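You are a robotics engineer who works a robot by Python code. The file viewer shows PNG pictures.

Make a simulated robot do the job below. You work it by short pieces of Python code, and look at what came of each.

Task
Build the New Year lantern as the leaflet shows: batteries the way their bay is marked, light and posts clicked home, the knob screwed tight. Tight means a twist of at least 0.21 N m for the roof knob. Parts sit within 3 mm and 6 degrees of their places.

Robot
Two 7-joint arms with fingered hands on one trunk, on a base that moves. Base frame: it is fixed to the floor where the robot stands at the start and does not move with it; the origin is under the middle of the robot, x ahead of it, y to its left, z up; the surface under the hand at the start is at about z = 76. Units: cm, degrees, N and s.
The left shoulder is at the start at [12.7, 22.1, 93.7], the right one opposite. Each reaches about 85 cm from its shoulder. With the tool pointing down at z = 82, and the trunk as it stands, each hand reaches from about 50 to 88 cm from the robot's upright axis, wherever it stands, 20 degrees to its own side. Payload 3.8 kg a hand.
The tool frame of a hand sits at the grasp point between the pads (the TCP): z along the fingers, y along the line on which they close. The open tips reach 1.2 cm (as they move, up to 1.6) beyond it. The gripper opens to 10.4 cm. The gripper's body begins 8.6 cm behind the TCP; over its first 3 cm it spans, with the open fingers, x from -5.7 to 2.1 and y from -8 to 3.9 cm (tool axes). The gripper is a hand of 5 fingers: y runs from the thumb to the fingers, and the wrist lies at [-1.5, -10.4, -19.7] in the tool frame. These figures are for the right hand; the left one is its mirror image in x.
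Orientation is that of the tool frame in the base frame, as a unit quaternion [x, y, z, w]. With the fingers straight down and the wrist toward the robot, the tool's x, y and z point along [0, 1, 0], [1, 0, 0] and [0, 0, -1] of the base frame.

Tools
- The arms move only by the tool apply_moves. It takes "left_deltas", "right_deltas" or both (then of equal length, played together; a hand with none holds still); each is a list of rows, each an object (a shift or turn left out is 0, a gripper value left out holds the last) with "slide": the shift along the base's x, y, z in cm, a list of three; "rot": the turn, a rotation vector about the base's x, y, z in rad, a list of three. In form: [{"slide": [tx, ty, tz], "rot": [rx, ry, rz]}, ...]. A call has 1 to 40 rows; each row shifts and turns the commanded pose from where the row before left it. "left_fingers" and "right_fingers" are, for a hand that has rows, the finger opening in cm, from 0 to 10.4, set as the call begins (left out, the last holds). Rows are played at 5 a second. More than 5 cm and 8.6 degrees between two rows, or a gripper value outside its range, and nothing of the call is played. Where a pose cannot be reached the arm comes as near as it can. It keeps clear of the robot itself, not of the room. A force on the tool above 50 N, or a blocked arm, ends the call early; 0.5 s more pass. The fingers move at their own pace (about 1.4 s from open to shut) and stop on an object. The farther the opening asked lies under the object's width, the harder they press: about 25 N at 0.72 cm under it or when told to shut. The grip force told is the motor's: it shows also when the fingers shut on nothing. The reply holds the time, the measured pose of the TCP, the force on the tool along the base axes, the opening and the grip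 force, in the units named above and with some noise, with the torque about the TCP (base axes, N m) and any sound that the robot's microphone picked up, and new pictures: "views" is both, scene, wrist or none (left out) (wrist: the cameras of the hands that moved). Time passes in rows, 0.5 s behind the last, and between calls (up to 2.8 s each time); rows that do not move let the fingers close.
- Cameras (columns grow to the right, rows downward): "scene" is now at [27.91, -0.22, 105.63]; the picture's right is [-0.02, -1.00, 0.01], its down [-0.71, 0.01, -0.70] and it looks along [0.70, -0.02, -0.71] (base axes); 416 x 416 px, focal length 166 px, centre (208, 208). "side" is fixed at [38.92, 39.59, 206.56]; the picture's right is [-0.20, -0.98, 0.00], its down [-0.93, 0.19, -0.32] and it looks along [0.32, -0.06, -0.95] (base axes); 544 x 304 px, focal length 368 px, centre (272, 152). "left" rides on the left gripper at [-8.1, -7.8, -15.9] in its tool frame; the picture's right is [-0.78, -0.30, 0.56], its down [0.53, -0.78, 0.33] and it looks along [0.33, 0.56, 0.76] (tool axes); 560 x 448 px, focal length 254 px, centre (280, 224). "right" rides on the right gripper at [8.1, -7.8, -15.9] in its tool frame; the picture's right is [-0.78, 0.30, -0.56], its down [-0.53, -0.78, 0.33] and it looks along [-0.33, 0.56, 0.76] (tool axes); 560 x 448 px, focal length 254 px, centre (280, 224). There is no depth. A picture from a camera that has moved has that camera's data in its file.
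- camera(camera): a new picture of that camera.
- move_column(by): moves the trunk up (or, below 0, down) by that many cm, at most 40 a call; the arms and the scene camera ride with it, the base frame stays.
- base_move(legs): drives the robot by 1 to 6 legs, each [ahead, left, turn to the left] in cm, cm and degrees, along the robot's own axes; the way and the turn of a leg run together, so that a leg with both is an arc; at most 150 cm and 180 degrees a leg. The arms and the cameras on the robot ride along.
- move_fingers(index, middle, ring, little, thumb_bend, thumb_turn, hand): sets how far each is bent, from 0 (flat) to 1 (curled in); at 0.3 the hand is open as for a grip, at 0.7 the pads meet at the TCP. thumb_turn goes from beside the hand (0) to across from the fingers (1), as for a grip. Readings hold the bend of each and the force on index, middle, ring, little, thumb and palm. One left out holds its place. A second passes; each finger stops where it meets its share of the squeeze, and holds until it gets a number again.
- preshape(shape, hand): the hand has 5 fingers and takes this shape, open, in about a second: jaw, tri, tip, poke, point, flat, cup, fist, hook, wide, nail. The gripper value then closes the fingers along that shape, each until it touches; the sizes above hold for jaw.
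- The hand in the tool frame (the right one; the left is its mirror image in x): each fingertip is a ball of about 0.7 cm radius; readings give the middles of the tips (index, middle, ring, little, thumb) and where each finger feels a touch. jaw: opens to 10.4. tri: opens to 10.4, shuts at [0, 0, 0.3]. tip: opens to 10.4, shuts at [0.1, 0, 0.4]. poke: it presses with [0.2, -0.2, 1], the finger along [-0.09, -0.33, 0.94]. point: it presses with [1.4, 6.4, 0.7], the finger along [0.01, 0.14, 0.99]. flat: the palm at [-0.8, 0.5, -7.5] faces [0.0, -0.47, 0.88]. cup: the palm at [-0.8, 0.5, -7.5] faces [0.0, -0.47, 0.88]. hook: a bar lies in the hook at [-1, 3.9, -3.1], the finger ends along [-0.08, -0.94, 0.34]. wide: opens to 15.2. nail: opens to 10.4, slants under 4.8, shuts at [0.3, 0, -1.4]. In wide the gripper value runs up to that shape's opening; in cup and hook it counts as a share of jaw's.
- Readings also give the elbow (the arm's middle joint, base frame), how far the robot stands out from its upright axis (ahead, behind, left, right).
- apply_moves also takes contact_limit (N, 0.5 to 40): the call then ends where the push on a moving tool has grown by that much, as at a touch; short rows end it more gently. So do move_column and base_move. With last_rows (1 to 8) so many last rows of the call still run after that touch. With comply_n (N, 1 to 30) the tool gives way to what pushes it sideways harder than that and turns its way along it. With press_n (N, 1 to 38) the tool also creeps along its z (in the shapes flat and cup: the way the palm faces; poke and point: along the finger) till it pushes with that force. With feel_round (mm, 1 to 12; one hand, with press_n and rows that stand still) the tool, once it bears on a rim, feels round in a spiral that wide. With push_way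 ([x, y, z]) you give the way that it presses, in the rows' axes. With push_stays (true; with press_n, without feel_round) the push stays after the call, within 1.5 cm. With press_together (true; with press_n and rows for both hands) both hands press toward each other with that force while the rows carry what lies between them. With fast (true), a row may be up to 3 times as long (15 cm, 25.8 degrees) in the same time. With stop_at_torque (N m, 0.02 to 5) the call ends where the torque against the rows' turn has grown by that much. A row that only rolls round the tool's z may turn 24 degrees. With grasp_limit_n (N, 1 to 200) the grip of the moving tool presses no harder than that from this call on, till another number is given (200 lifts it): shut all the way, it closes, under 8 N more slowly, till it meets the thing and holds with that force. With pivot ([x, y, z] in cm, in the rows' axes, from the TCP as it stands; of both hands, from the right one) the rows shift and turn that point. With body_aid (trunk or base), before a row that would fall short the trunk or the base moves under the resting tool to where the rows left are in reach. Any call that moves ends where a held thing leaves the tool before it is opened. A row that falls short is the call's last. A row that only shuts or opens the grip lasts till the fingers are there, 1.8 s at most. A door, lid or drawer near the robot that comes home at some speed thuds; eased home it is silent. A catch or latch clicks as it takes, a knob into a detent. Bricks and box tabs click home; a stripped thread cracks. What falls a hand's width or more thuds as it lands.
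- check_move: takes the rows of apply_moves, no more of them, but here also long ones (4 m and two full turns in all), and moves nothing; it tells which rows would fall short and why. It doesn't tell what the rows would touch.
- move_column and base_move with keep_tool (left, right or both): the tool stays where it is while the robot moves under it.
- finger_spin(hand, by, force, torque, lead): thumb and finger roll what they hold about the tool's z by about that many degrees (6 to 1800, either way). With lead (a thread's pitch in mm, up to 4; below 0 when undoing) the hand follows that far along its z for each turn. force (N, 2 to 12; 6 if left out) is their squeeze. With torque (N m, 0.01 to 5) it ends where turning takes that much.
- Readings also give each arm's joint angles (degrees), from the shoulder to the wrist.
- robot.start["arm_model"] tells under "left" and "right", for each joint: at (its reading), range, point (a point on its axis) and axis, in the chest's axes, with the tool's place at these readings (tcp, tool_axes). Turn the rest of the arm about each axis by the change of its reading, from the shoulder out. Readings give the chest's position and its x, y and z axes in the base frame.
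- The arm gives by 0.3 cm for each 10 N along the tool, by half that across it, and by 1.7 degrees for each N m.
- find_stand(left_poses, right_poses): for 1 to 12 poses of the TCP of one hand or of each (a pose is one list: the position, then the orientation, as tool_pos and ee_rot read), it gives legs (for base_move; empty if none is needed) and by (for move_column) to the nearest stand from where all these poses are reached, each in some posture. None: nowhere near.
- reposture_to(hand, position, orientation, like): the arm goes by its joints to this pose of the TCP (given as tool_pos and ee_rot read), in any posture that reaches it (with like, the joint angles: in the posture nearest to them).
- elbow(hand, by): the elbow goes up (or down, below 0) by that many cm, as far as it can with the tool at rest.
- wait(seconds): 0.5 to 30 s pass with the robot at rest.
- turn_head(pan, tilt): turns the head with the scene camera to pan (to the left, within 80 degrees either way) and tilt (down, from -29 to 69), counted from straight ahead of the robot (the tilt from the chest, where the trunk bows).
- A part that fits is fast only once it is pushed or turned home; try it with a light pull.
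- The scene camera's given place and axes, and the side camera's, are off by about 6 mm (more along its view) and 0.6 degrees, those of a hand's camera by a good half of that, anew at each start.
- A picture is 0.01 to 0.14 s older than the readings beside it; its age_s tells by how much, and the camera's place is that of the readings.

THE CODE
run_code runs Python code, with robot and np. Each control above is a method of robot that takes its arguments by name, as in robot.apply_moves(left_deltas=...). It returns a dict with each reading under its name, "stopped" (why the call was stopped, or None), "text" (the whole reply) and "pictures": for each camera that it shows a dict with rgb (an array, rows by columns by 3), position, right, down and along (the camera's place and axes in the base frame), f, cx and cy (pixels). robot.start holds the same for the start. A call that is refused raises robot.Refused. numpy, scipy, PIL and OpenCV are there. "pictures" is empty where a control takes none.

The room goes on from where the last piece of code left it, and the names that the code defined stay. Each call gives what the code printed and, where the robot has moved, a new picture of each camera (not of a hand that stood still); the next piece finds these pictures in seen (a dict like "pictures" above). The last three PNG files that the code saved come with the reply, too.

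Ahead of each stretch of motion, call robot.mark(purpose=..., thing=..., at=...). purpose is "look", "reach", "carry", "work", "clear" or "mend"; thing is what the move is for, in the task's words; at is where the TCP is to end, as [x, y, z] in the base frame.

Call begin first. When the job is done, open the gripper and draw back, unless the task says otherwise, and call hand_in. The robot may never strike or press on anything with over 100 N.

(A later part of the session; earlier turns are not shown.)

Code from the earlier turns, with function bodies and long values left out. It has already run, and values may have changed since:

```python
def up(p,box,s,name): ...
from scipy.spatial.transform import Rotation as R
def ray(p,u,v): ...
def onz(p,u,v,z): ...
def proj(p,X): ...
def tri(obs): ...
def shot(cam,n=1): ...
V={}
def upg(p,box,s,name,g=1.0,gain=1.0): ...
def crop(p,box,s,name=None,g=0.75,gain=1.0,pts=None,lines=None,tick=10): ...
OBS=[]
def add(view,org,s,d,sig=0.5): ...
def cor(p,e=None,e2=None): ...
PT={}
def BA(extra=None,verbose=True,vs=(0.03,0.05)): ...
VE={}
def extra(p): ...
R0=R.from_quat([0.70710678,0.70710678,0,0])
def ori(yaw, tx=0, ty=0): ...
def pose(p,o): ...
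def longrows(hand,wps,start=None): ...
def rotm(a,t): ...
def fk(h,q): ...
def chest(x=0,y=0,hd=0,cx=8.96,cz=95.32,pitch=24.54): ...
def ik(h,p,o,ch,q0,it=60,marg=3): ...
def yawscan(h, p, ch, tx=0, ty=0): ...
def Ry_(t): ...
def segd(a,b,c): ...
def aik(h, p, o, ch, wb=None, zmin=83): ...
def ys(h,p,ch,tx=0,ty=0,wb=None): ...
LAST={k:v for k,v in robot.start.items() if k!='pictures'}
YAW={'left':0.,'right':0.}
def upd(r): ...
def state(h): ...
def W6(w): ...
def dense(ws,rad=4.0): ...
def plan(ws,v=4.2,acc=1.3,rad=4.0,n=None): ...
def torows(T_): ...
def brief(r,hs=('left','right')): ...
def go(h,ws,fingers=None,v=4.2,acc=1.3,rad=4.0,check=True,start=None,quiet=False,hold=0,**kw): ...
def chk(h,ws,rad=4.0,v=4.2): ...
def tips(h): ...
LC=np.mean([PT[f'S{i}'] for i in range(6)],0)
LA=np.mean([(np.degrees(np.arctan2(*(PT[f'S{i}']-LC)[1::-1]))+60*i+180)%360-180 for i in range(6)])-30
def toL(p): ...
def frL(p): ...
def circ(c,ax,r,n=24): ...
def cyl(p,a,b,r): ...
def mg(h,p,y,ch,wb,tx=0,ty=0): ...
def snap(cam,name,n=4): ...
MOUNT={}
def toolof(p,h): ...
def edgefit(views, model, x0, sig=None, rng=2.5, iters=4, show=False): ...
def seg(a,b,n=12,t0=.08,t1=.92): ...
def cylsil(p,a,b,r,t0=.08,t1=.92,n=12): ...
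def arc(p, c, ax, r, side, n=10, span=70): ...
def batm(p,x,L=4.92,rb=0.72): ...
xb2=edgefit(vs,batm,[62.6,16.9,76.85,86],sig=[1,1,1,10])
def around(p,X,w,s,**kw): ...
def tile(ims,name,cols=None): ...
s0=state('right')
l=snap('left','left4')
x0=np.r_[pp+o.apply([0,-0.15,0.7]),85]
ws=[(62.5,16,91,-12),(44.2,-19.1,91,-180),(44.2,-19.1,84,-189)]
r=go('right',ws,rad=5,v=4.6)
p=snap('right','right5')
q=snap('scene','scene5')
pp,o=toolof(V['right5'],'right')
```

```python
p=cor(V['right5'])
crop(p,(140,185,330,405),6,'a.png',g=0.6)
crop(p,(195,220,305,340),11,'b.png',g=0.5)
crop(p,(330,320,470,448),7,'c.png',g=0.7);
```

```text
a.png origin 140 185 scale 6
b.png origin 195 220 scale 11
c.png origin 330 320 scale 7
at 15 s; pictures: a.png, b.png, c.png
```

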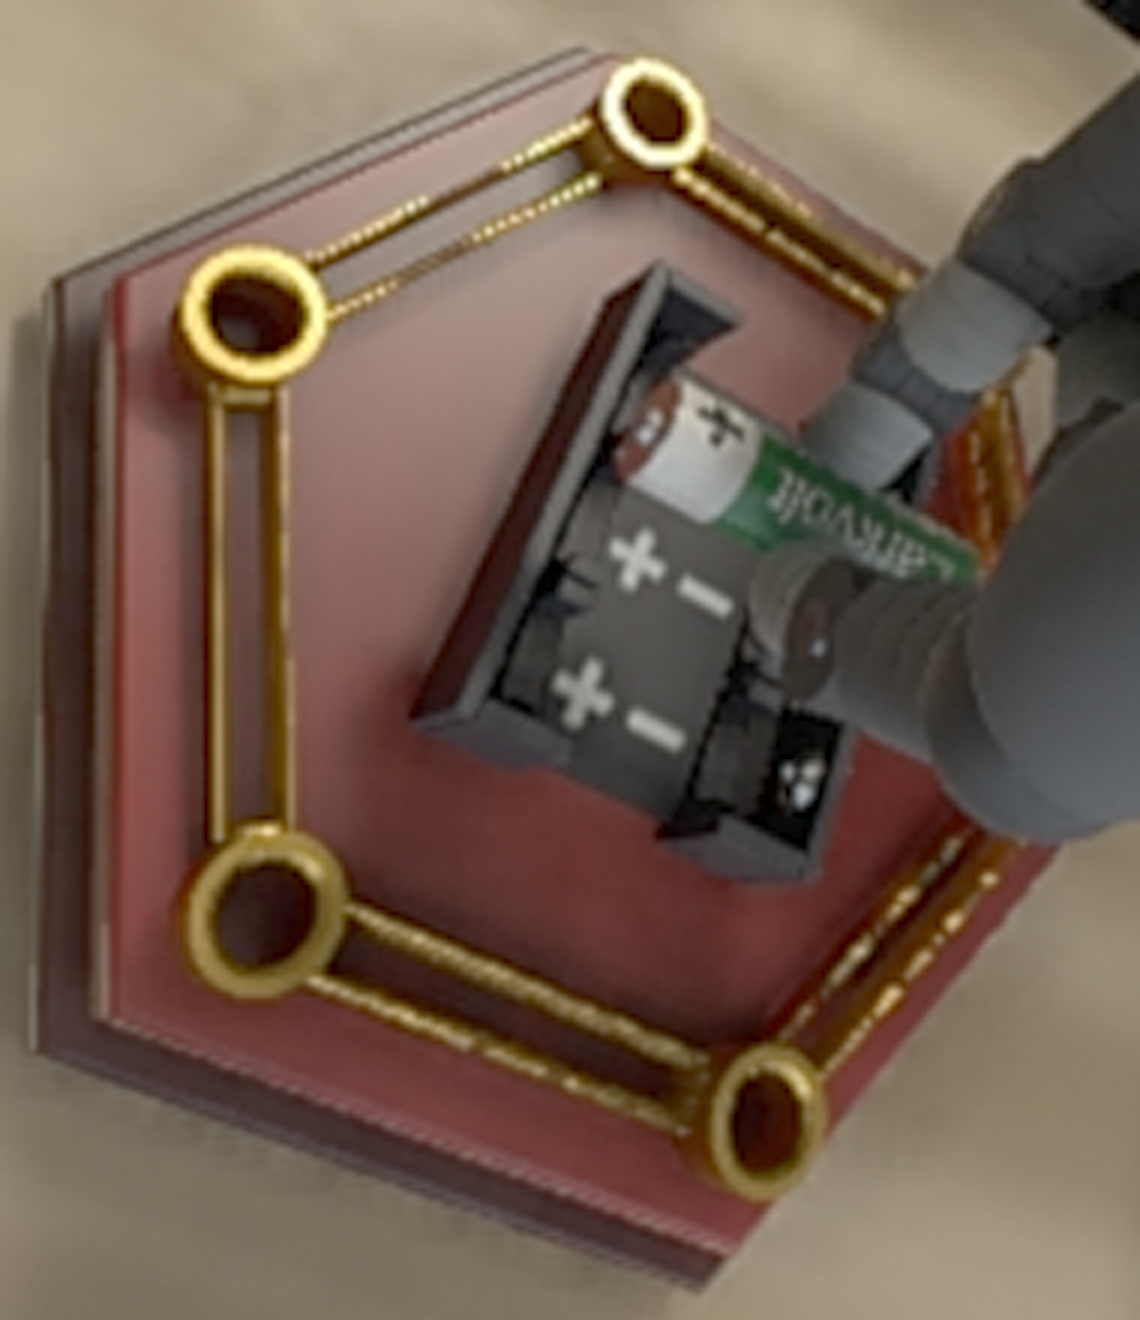

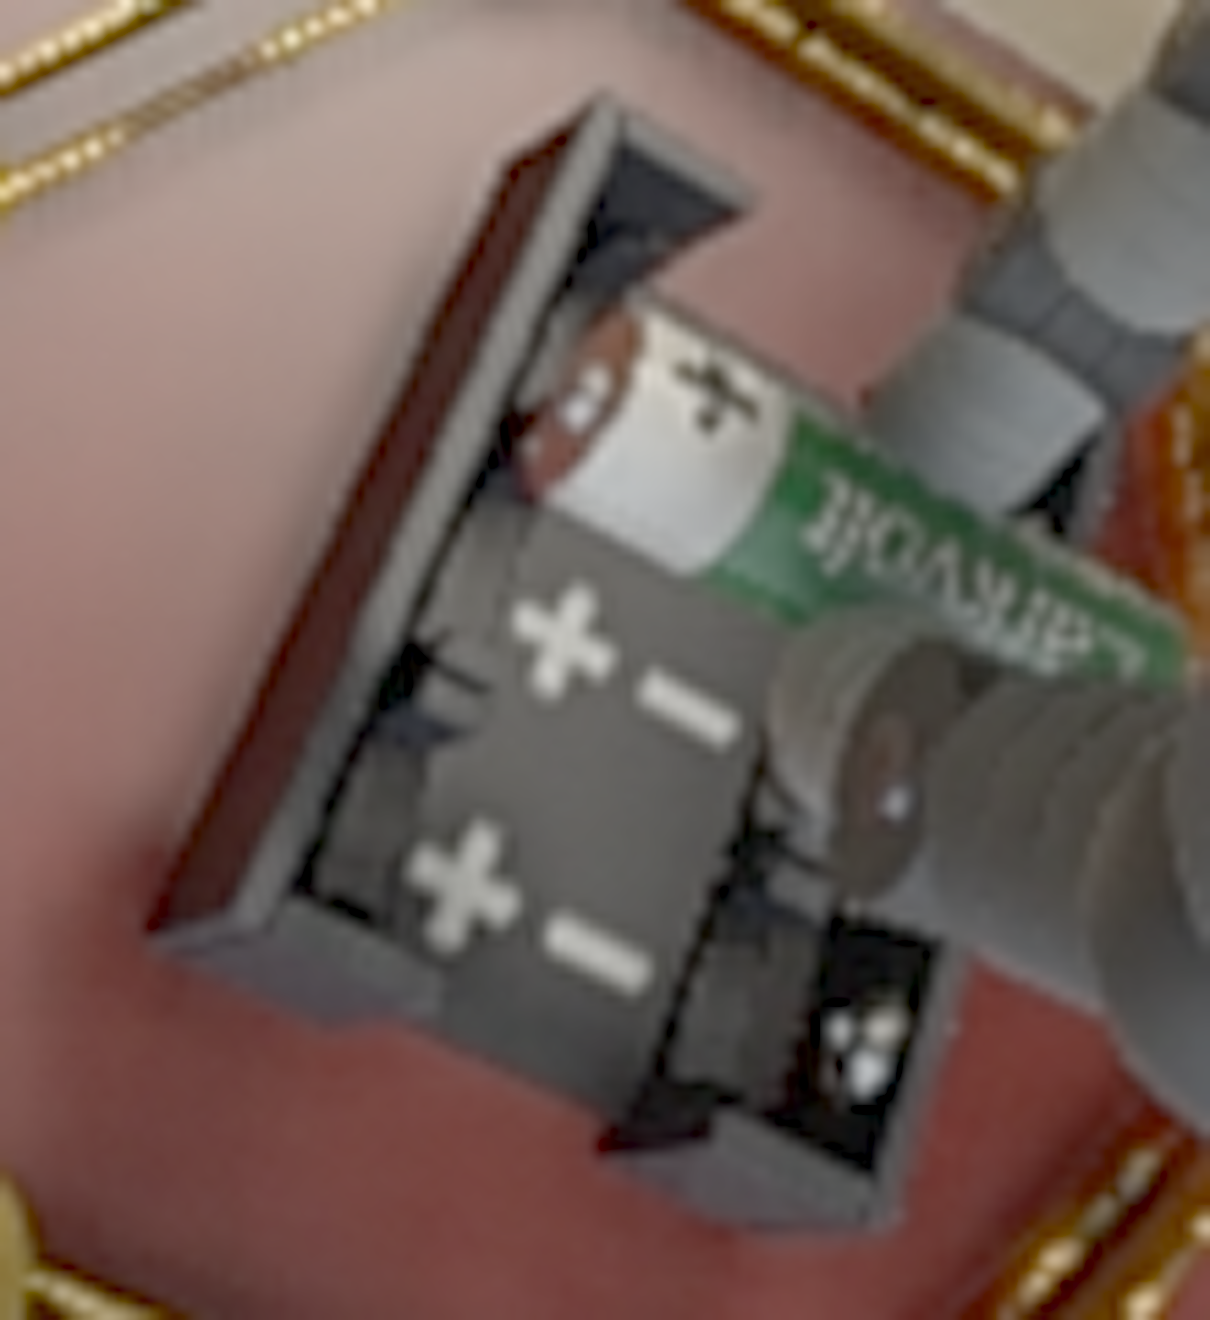

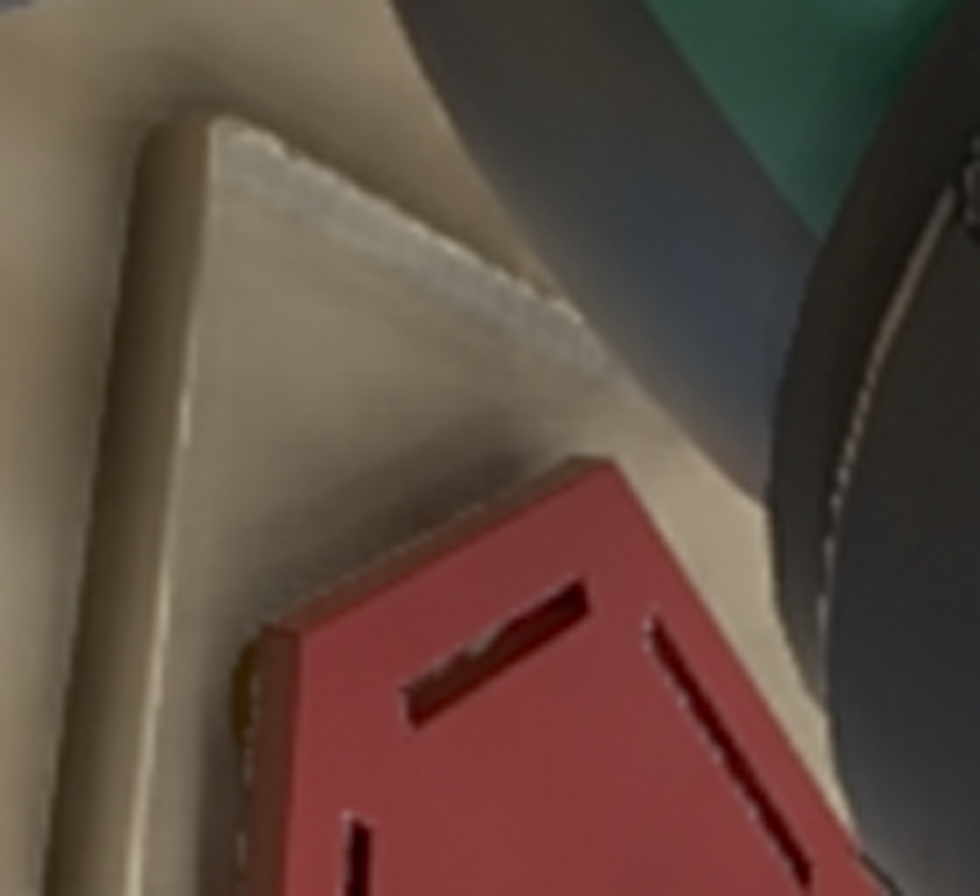

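```python
add('right5',(140,185),6,dict(S3=(654,114),S2=(253,313),S1=(266,915),S0=(766,1121)),0.3)
add('right5',(195,220),11,dict(BNR=(605,95),BFR=(243,930),BFL=(893,1228),Mm=(563,643),Mf=(465,885)),0.5)
add('right5',(330,320),7,dict(T3=(614,462),T2=(302,632)),0.5)
OBS[:]=[o for o in OBS if not(o[0]=='side0' and o[1]=='trNR')]
s=BA(extra); print(VE)
def setL():
    global LC,LA
    LC=np.mean([PT[f'S{i}'] for i in range(6)],0); LA=np.mean([(np.degrees(np.arctan2(*(PT[f'S{i}']-LC)[1::-1]))+60*i+180)%360-180 for i in range(6)])-30
    print('LC',LC,'LA',LA)
setL()
for k in ['BFL','BFR','BNR','BNL','Mf','Mm','Mn']+[f'S{i}' for i in range(6)]: print(k,toL(PT[k]))
for k in ['b2p','b3p','T4','T5','P1','P6','Rh','Lfr']: print(k,PT[k])
def toolcam(h):
    p=dict(cam=h,position=MOUNT[h][0],right=MOUNT[h][1][:,0],down=MOUNT[h][1][:,1],along=MOUNT[h][1][:,2],f=254.,cx=280.,cy=224.); return cor(p)
print(proj(toolcam('right'),[0.11,2.2,0.31]),'seen 287.4 246')
vs=[cor(V[k]) for k in ('right4','left4','scene4')]; pp,o=toolof(V['right4'],'right')
x=edgefit(vs,batm,np.r_[pp+o.apply([0,-0.13,0.56]),85,0],sig=[.5,.5,.5,10,10]); print('in tool',o.inv().apply(x[:3]-pp))
tile([around(vs[0],x[:3],45,8,lines=batm(vs[0],x)),around(vs[1],x[:3],30,12,lines=batm(vs[1],x))],'a.png',2)
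```

```text
side [-0.13 -0.09 -0.92  0.2  -0.2   0.  ]
scene [-0.67  0.07 -0.7  -0.1  -0.04  0.07]
left [ 0.19 -0.2  -0.19  0.14  0.02 -0.13]
right [-0.52  0.   -0.22 -0.27  0.01  0.36]
rms 0.26899201016351765
bad []
{'left0': array([ 0.  , -0.  , -0.  ,  0.01,  0.  , -0.01]), 'right0': array([-0.  , -0.01,  0.01,  0.  , -0.01, -0.01]), 'scene0': array([-0.,  0., -0., -0., -0.,  0.]), 'side0': array([-0., -0., -0.,  0., -0.,  0.]), 'right1': array([ 0.  ,  0.  , -0.02, -0.01,  0.03,  0.01]), 'right5': array([-0.01,  0.  ,  0.01, -0.01, -0.02,  0.02])}
LC [ 44.14 -18.84  79.31] LA -9.160431474513441
BFL [ 3.55  2.91 80.19]
BFR [ 3.64 -2.74 80.03]
BNR [-3.66 -2.87 80.11]
BNL [-3.64  2.83 79.77]
Mf [ 2.16 -0.65 78.21]
Mm [-0.04 -0.65 78.21]
Mn [-2.18 -0.69 78.19]
S0 [ 6.47  3.77 79.31]
S1 [ 6.52 -3.75 79.31]
S2 [-0.02 -7.56 79.31]
S3 [-6.52 -3.79 79.31]
S4 [-6.47  3.77 79.31]
S5 [ 0.02  7.56 79.31]
b2p [62.77 19.08 77.59]
b3p [72.23  8.73 77.4 ]
T4 [55.47 14.25 77.91]
T5 [64.61 12.82 77.9 ]
P1 [79.55 20.86 88.48]
P6 [76.52  2.1  88.46]
Rh [66.4  31.77 81.26]
Lfr [76.93 42.72 76.38]
[288.47 246.21] seen 287.4 246
fit [ 62.66  17.05  80.93  71.79 -12.86] med res 0.3 n 74
in tool [ 0.04 -0.14  0.66]
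at 15 s; pictures: a.png
```

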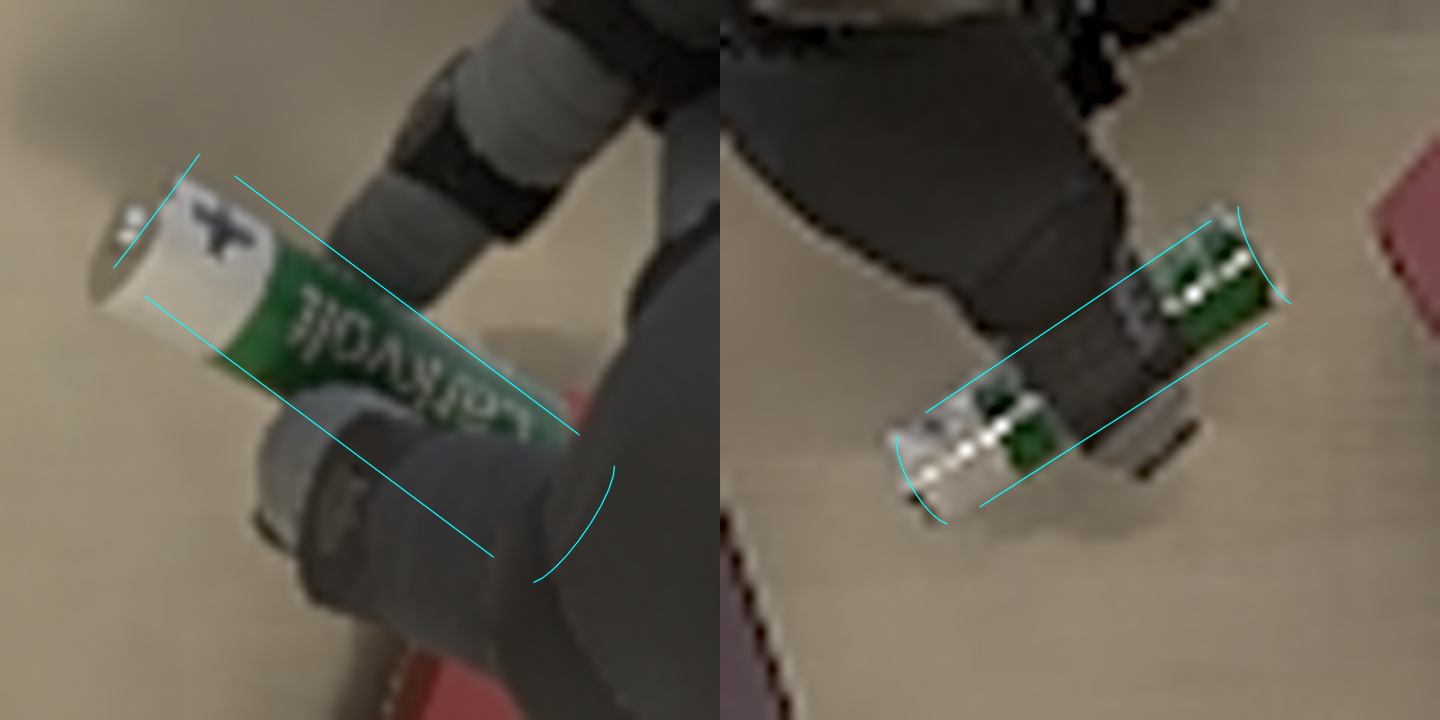

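```python
def tview(name,h):
    p=toolcam(h); p['f32']=V[name]['f32']; p['rgb']=V[name]['rgb']; return p
def onplane(p,u,v,n,d0):
    o,d=ray(p,u,v); n=np.array(n,float); return o+d*(d0-o@n)/(d@n)
tp=tview('right5','right')
print('plus end',onplane(tp,195+588/11,220+400/11,[0,1,0],-0.14))
x=edgefit([tp],batm,[0.3,-0.14,0.55,0,0],sig=[.5,.03,.3,2,2],rng=1.5)
a=around(tp,x[:3],45,8,lines=batm(tp,x))
def baym(p,zt=80.1):
    Ls=[[(3.62,2.86,zt),(3.62,-2.86,zt),(-3.62,-2.86,zt),(-3.62,2.86,zt),(3.62,2.86,zt)],[(3.42,2.66,zt),(3.42,-2.66,zt),(-3.42,-2.66,zt),(-3.42,2.66,zt),(3.42,2.66,zt)],[(3.62,2.86,78.2),(3.62,-2.86,78.2),(-3.62,-2.86,78.2),(-3.62,2.86,78.2)]]
    return [proj(p,frL(L)) for L in Ls]
p=cor(V['right5']); q=cor(V['scene0'])
tile([a,around(p,frL([0,0,79]),60,6,lines=baym(p),g=.55),around(q,frL([0,0,79]),30,12,lines=baym(q),g=.55)],'a.png',2)
```

```text
plus end [ 2.76 -0.14  0.86]
fit [ 0.38 -0.14  0.67 -1.67  0.17] med res 0.09 n 24
at 15 s; pictures: a.png
```

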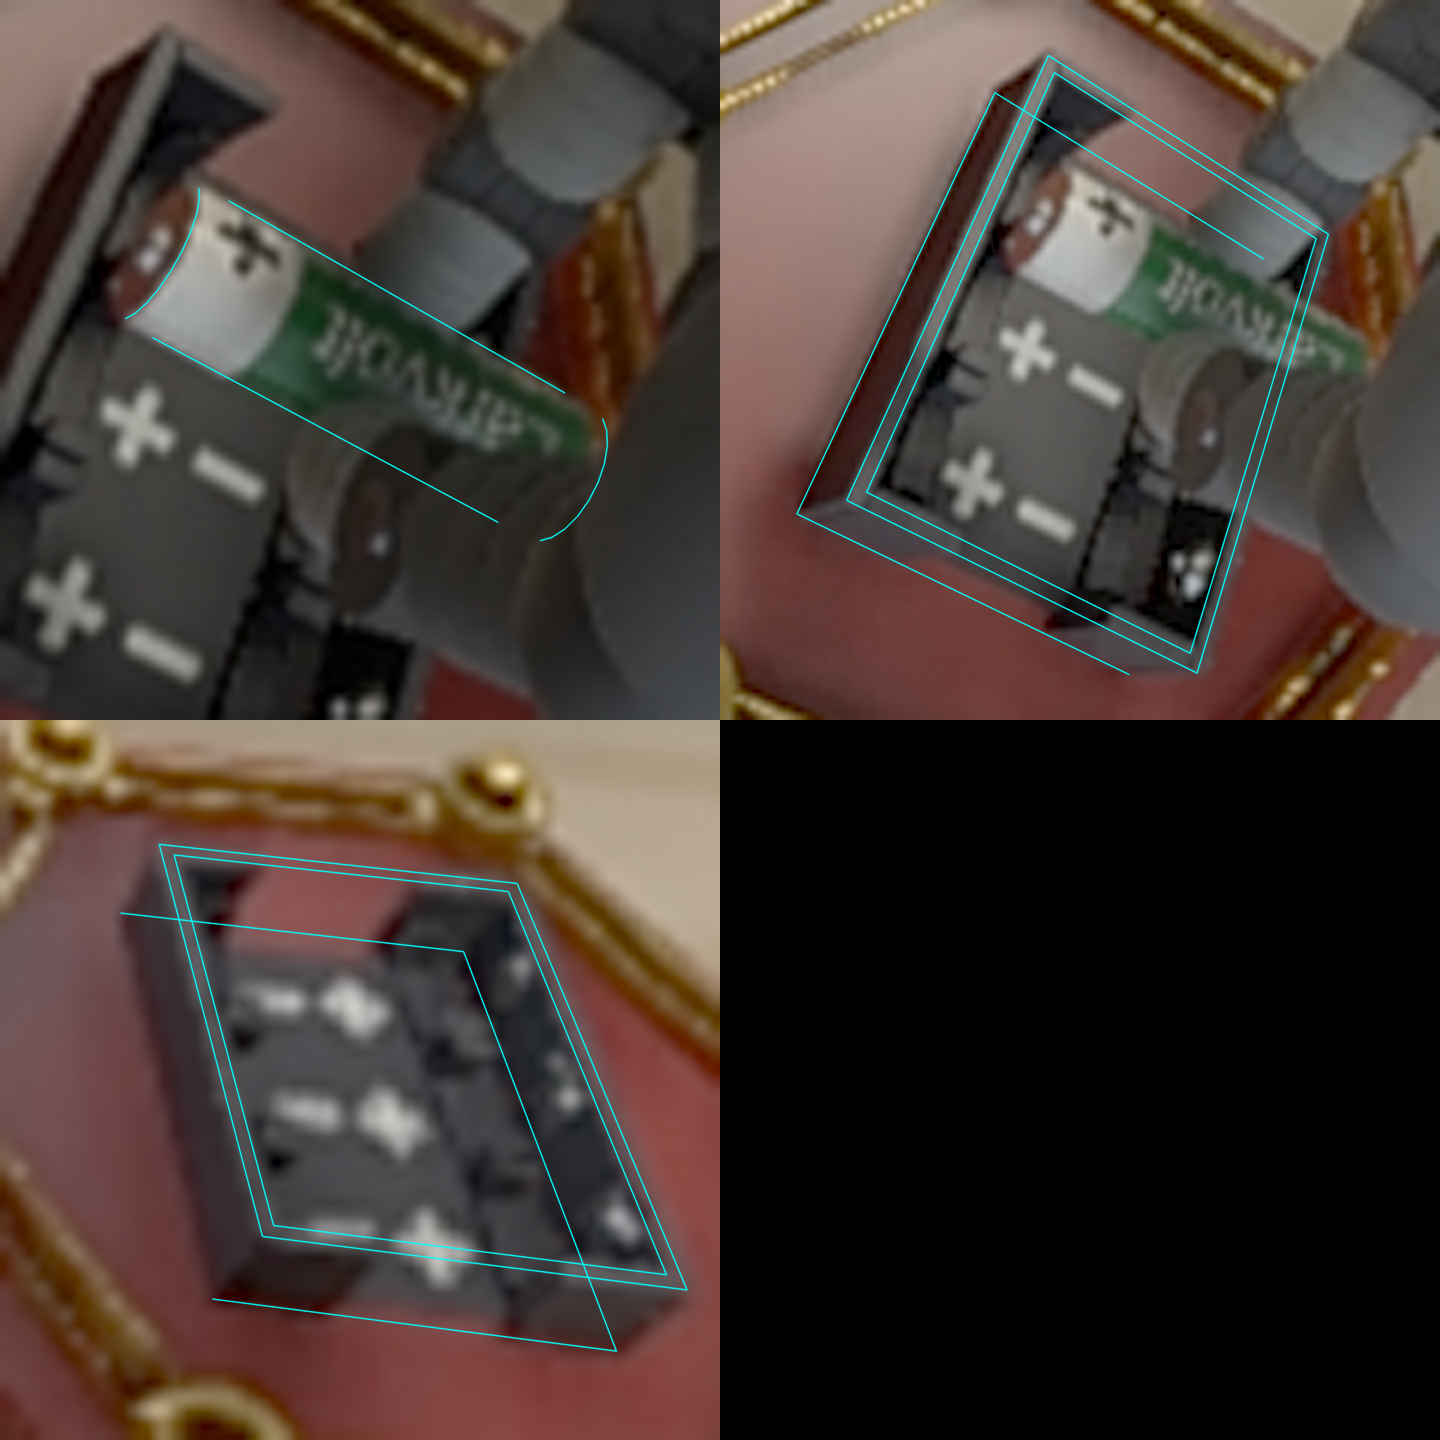

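```python
Mx=np.diag([-1,1,1]); Rl=MOUNT['left'][1]; Rr_=MOUNT['right'][1]
Ravg=(Rr_+Mx@Rl@np.diag([-1,1,1]))/2; U,_,Vt=np.linalg.svd(Ravg); Ravg=U@Vt
print(np.degrees(R.from_matrix(Ravg@Rr_.T).as_rotvec()))
MOUNT['right']=(MOUNT['right'][0],Ravg); MOUNT['left']=(MOUNT['left'][0],Mx@Ravg@np.diag([-1,1,1]))
rstate=state
def st_of(pp,o,h):
    e=(R0.inv()*o).as_euler('ZXY',degrees=True); y=-e[0]; y+=360*np.round((YAW[h]-y)/360)
    return np.r_[pp,y,e[1],e[2]]
def state(h):
    p=robot.camera(camera=h)['pictures'][h]; return st_of(*toolof(p,h),h)
def upd(r):
    LAST.update({k:v for k,v in r.items() if k!='pictures'})
    for h in YAW:
        if h+'_ee_rot' in r: YAW[h]=rstate(h)[3]
    return r
def tips(h):
    s=state(h); return ori(*s[3:]).apply(np.array(LAST[h+'_fingertips']))+s[:3]
def tcp_for(X,off,yaw,tx=0,ty=0): return np.r_[np.array(X)-ori(yaw,tx,ty).apply(off),yaw,tx,ty]
boff=np.array([0.40,-0.14,0.72])
y=LA-180+0.5
w1=tcp_for(frL([0,0,81.3]),boff,y); w2=tcp_for(frL([0,0,79.0]),boff,y); print(state('right'),w1,w2)
r=go('right',[w1,w2],v=1.0,acc=0.5,rad=0.7,contact_limit=2.0); print(LAST['right_fingertips'])
p=snap('right','right6'); q=snap('scene','scene6'); s=state('right'); print('battery',toL(s[:3]+ori(*s[3:]).apply(boff)))
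tile([around(p,frL([0,0,79]),65,6,lines=baym(p),g=.55),around(q,frL([0,0,79]),32,12,g=.55)],'a.png',2)
```

```text
[ 0.03 -0.07  0.07]
[  44.23  -19.13   84.04 -188.96   -0.21    0.19] [  44.06  -18.42   82.02 -188.66    0.      0.  ] [  44.06  -18.42   79.72 -188.66    0.      0.  ]
right [  44.03  -18.4    81.46 -188.88    0.19   -0.33] F [-1.0, 0.2, -0.3] T [-0.01, 0.0, -0.04] w 0.74 g 8.2 ff [7.4, 0.0, 0.0, 0.1, 7.3, 0.0] 
   q [149.3, 47.1, -120.2, 104.9, -36.9, 100.6, 59.4] elb [31.2, -41.73, 104.93]
t 17.5 stopped stopped in row 5 (right hand): the force on the tool changed by as much as was asked; the commanded pose now lies on the row's line, as far along as the tool got {'right_touch': [[0.06, 0.57, 0.48], None, None, None, [0.11, -0.82, 0.4]], "right joints allow a turn about the tool's z of": [110.0, -150.0], 'stopped in row 5 (right hand)': "the force on the tool changed by as much as was asked; the commanded pose now lies on the row's line, as far along as the tool got"}
[[0.14, 1.06, 0.53], [-0.76, -0.18, -5.91], [-2.51, -0.39, -6.63], [-3.72, -0.51, -7.09], [0.08, -1.22, 0.22]]
battery [-0.03  0.02 80.74]
at 17 s; pictures: scene, right, side, a.png
```

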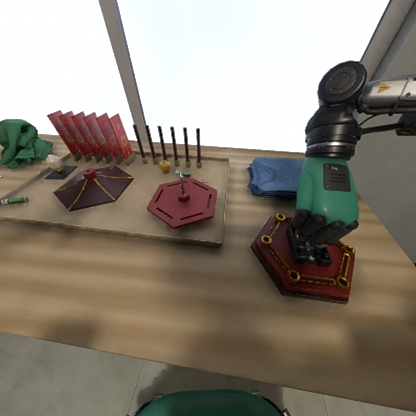

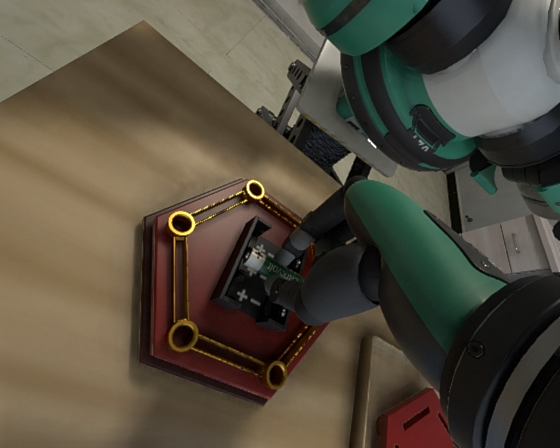

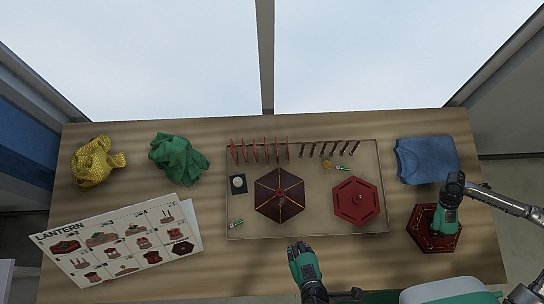

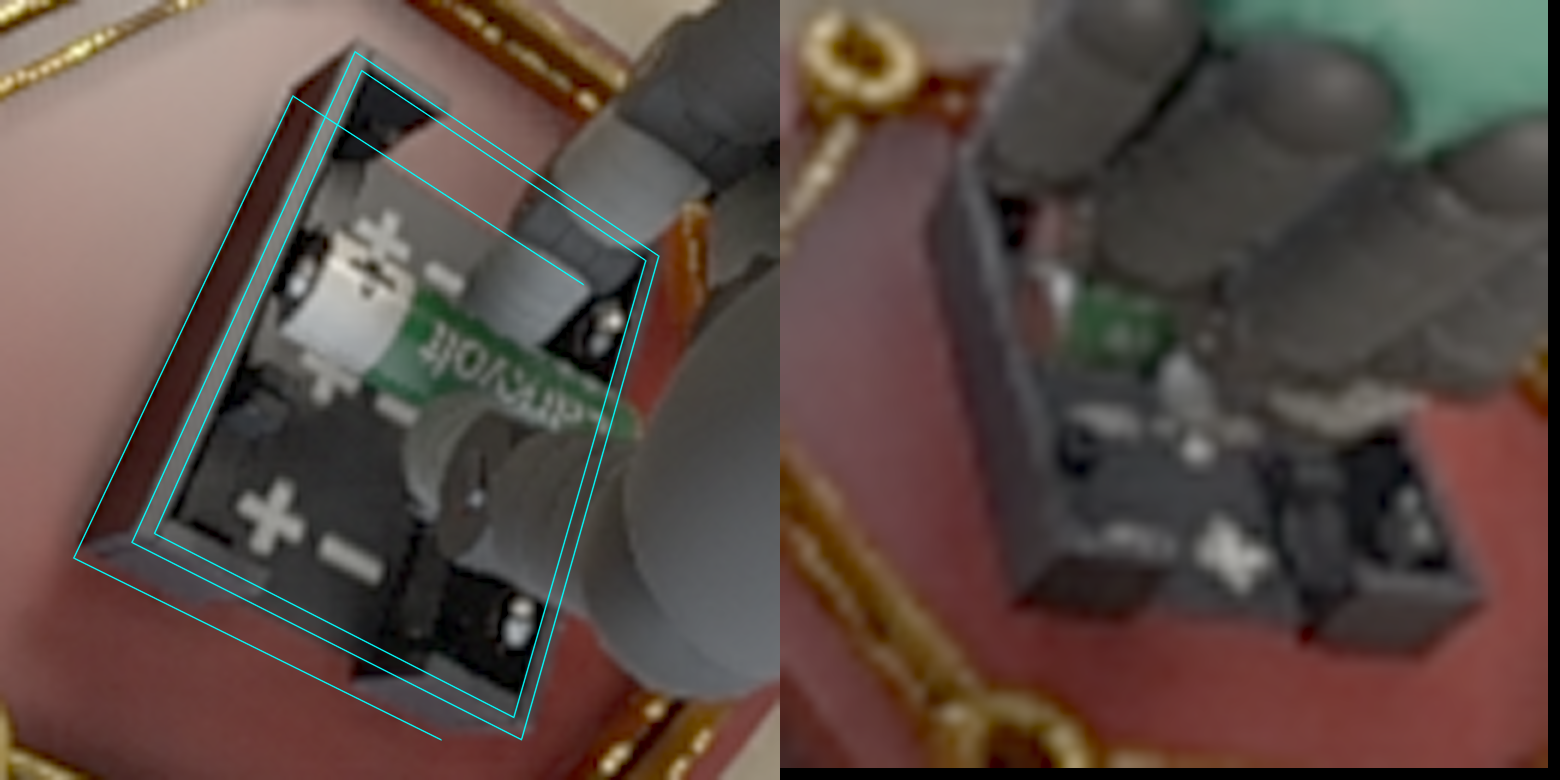

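```python
t5=tview('right5','right');t6=tview('right6','right')
x5=edgefit([t5],batm,[0.38,-0.14,0.67,-1,0],sig=[.5,.03,.3,2,2],rng=1.5)
x6=edgefit([t6],batm,x5,sig=[.5,.03,.3,2,2],rng=1.5)
p=cor(V['right6']);q=cor(V['scene6']); sd=snap('side','side6')
s=state('right'); xb=np.r_[s[:3]+ori(*s[3:]).apply(x6[:3]),LA-90]
tile([around(t5,x5[:3],42,8,lines=batm(t5,x5),g=.6),around(t6,x5[:3],42,8,lines=batm(t6,x5),g=.6),around(q,xb[:3],21,16,lines=batm(q,xb)+baym(q),g=.5),around(q,xb[:3],21,16,g=.5)],'a.png',2)
crop(p,(150,170,300,400),6,'b.png',g=.6,pts=proj(p,[PT[k] for k in PT if k[0] in 'SM']));
```

```text
fit [ 0.33 -0.14  0.71 -1.63  0.38] med res 0.09 n 23
fit [ 0.43 -0.14  0.72 -1.07  0.93] med res 0.08 n 23
b.png origin 150 170 scale 6
at 17 s; pictures: a.png, b.png
```

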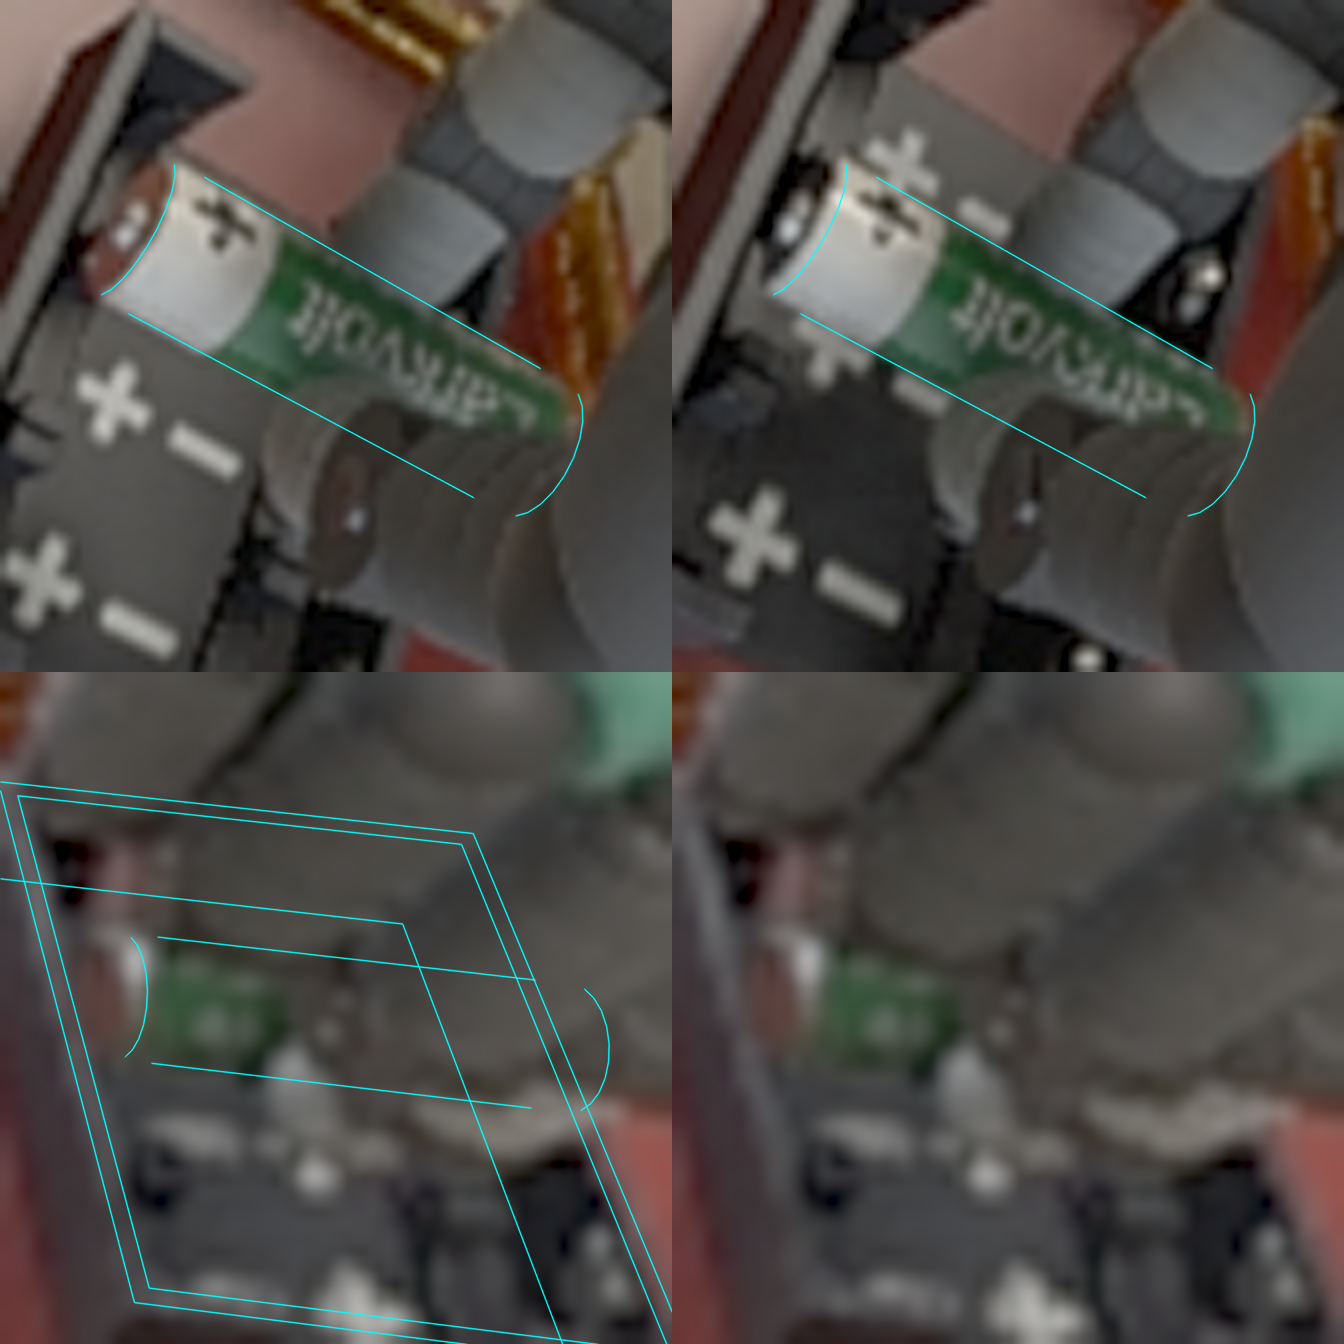

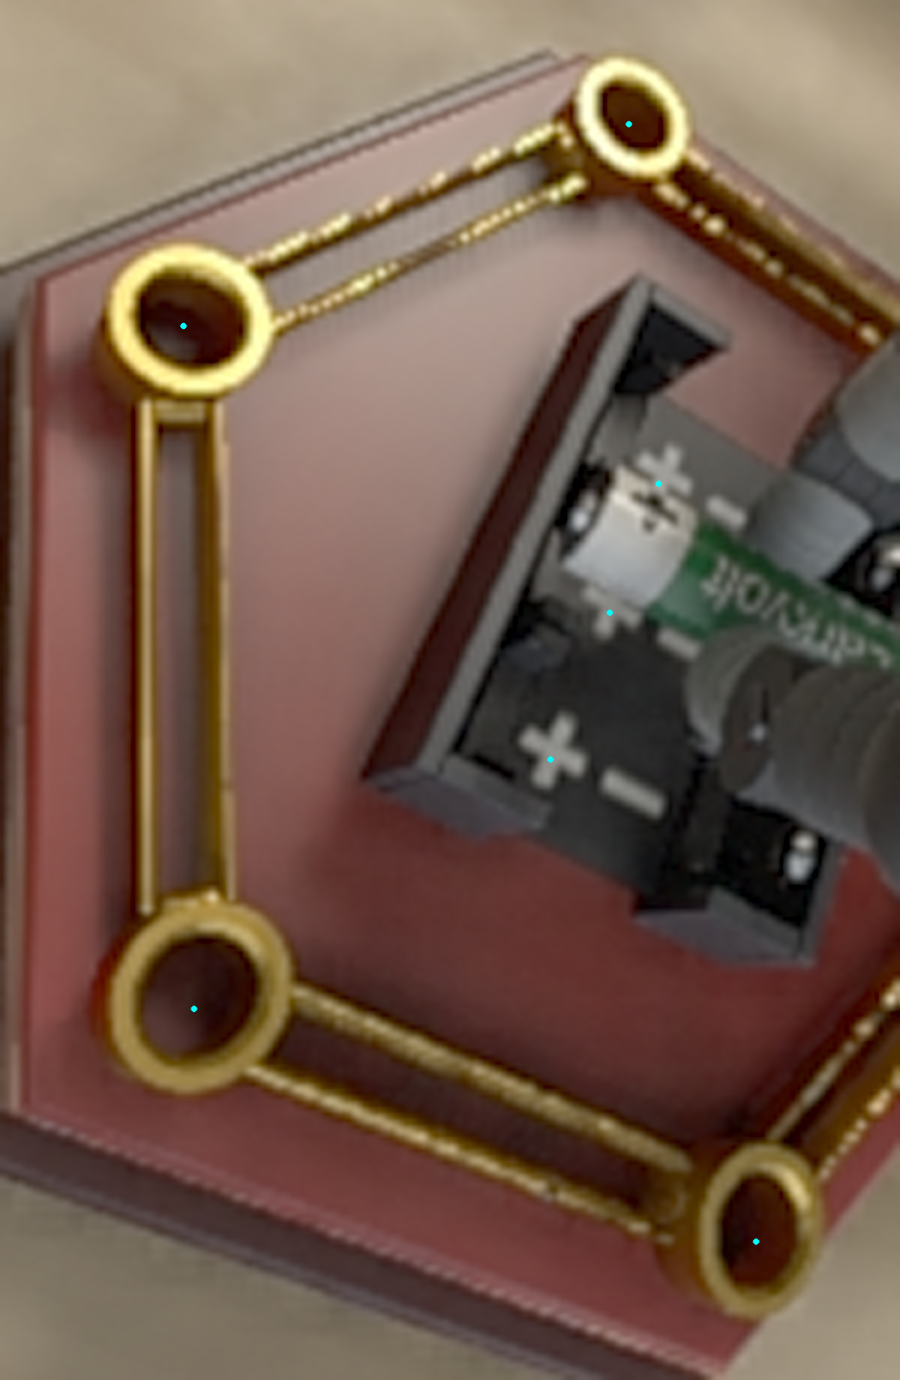

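```python
s=state('right')
r=go('right',[s+[0,0,-1.75,0,0,0]],v=0.35,acc=0.3,contact_limit=3.0,hold=2); print(LAST['right_fingertips'])
p=snap('right','right7'); q=snap('scene','scene7'); s=state('right'); print('battery',toL(s[:3]+ori(*s[3:]).apply(boff)))
t7=tview('right7','right')
tile([around(p,frL([0,0,79]),65,6,g=.55),around(q,frL([0,0,79]),32,12,g=.55),around(t7,x5[:3],42,8,lines=batm(t7,x5),g=.6)],'a.png',2)
```

```text
right [  44.05  -18.35   80.81 -188.92    0.24   -0.19] F [-0.6, -1.0, 0.4] T [-0.01, -0.01, -0.02] w 0.73 g 8.2 ff [7.1, 0.1, 0.0, 0.1, 6.6, 0.0] 
   q [148.7, 47.3, -120.3, 105.3, -37.6, 100.0, 59.3] elb [31.19, -41.86, 104.89]
t 18.8 stopped stopped in row 4 (right hand): the force on the tool changed by as much as was asked; the commanded pose now lies on the row's line, as far along as the tool got {'right_touch': [[0.05, 0.65, 0.51], None, None, None, [0.1, -0.89, 0.37]], "right joints allow a turn about the tool's z of": [110.0, -140.0], 'stopped in row 4 (right hand)': "the force on the tool changed by as much as was asked; the commanded pose now lies on the row's line, as far along as the tool got"}
[[0.14, 1.06, 0.53], [-0.76, -0.18, -5.91], [-2.51, -0.39, -6.63], [-3.72, -0.51, -7.09], [0.08, -1.22, 0.22]]
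battery [-0.02  0.07 80.09]
at 19 s; pictures: scene, right, side, a.png
```

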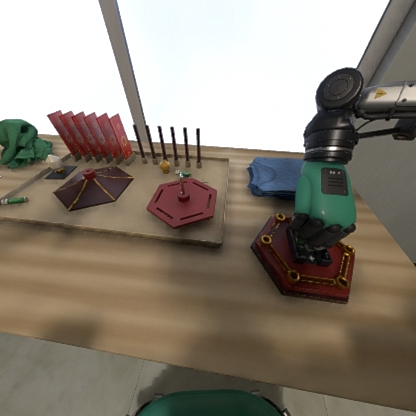

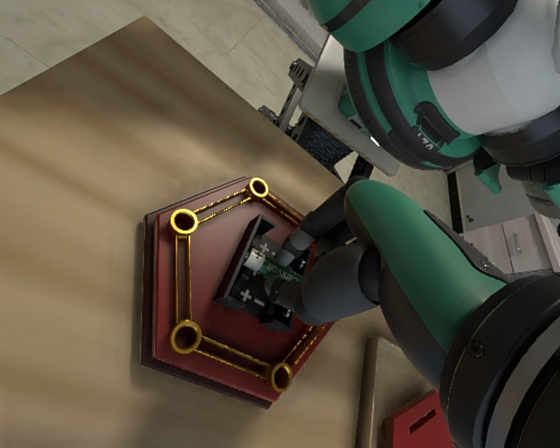

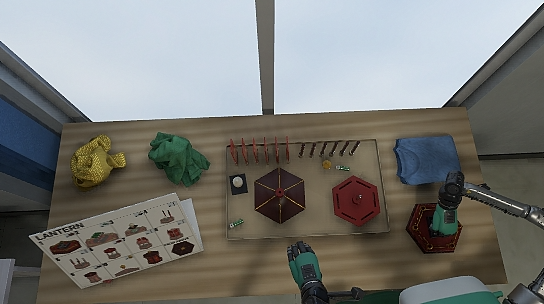

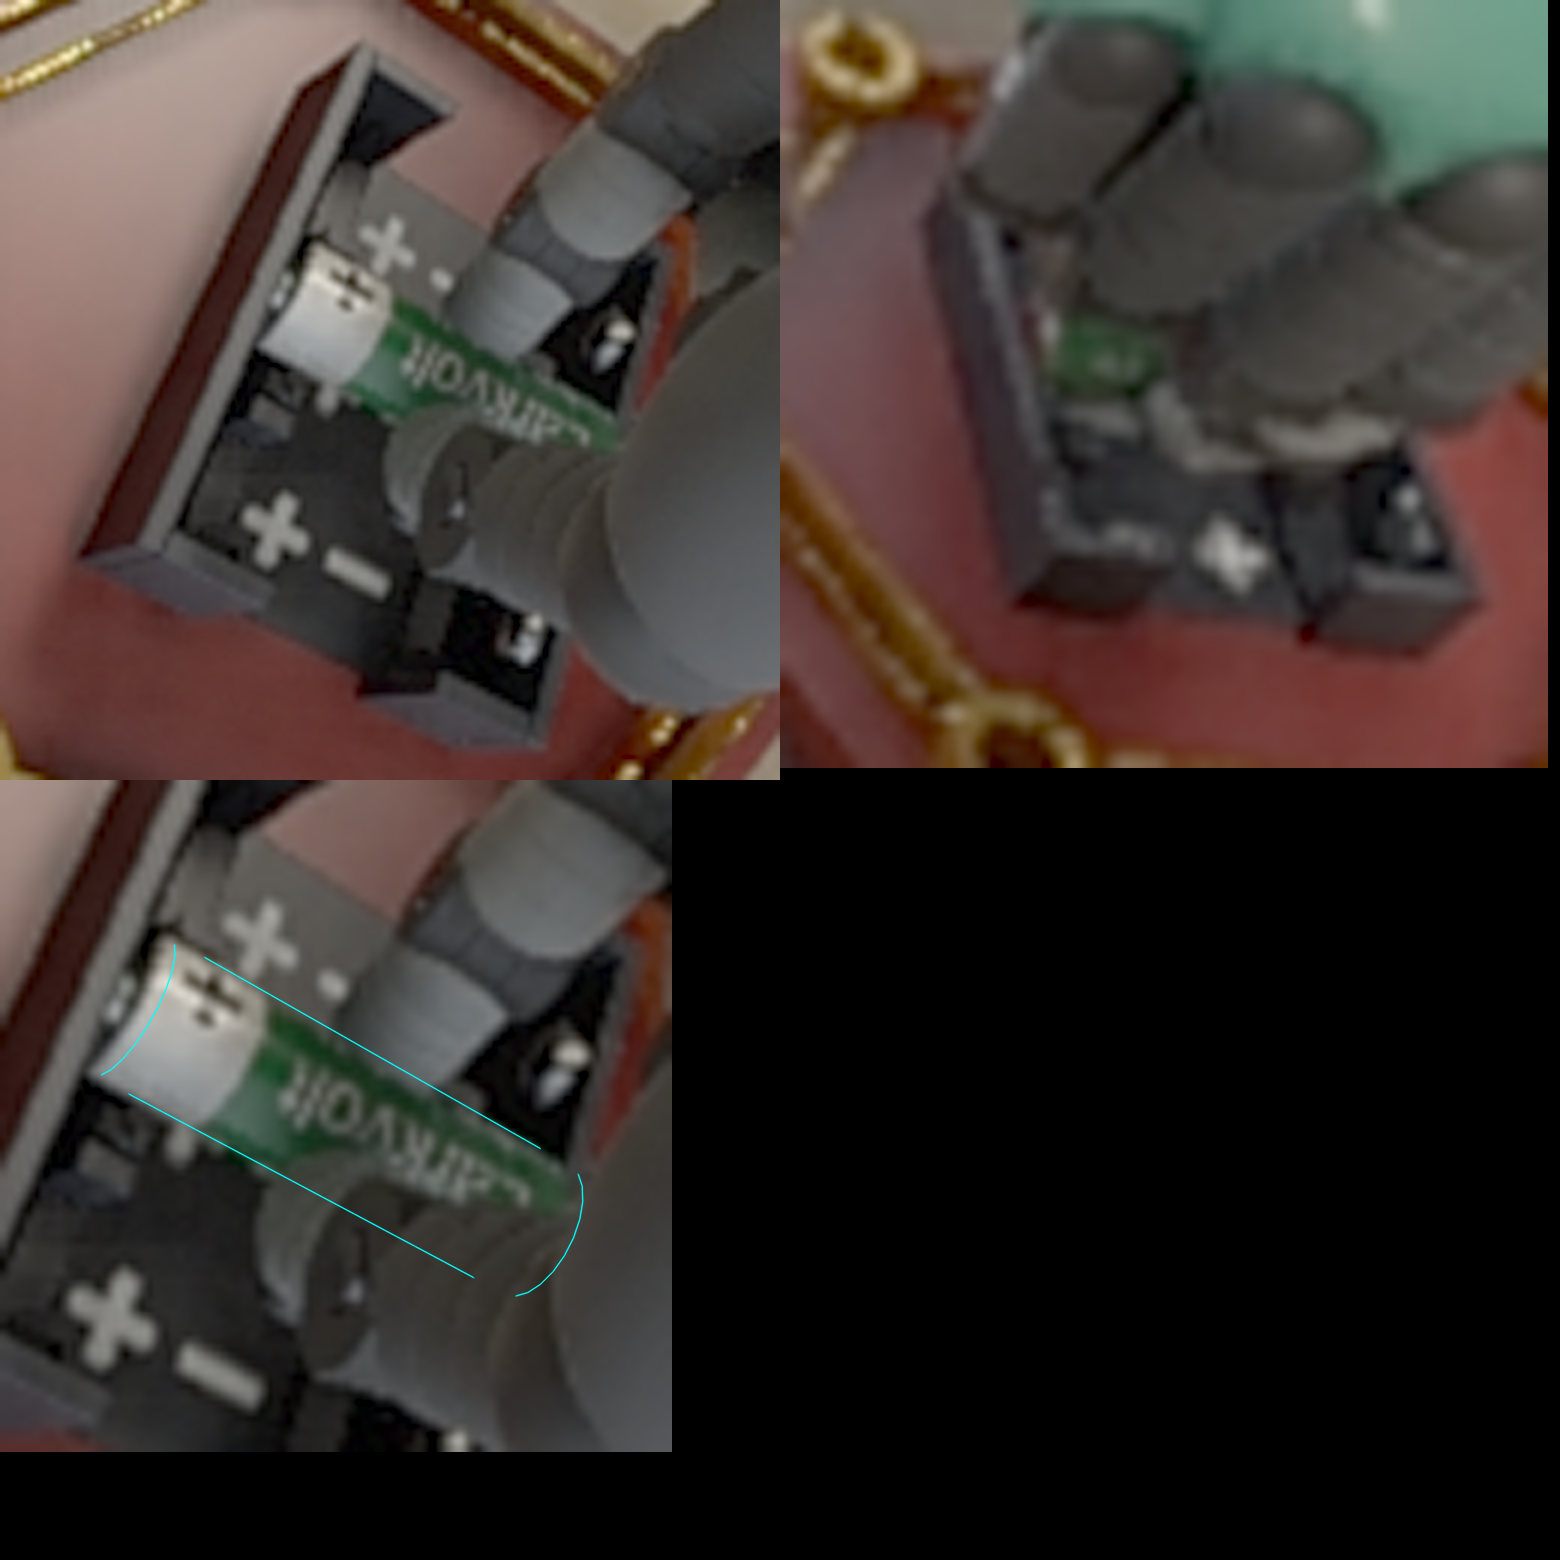

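```python
Z=lambda n:[{'slide':[0,0,0]}]*n
r=upd(robot.apply_moves(right_deltas=Z(8),press_n=3)); brief(r,['right']); print(LAST['right_fingertips'])
p=snap('right','right8'); q=snap('scene','scene8'); s=state('right'); print('battery',toL(s[:3]+ori(*s[3:]).apply(boff)))
t7=tview('right8','right')
tile([around(p,frL([0,0,79]),65,6,g=.55),around(q,frL([0,0,79]),32,12,g=.55),around(t7,x5[:3],42,8,lines=batm(t7,x5),g=.6)],'a.png',2)
```

```text
right [  44.    -18.51   80.89 -188.92    0.27   -0.26] F [-0.5, -1.6, 0.6] T [0.01, 0.03, -0.01] w 0.75 g 8.3 ff [7.9, 0.0, 0.1, 0.0, 7.6, 0.0] 
   q [148.6, 47.4, -120.3, 105.3, -37.7, 99.9, 59.3] elb [31.21, -41.91, 104.62]
t 20.6 stopped None {'left_mean force': [0.05, 0.31, -0.19], 'right_mean force': [-0.1, -2.1, 2.25], 'right_touch': [[0.1, 0.51, 0.49], None, None, None, [0.02, -0.73, 0.36]], "right joints allow a turn about the tool's z of": [110.0, -140.0]}
[[0.14, 1.06, 0.53], [-0.76, -0.18, -5.91], [-2.51, -0.39, -6.63], [-3.72, -0.51, -7.09], [0.07, -1.4, 0.36]]
battery [-0.04 -0.09 80.17]
at 21 s; pictures: scene, side, a.png
```

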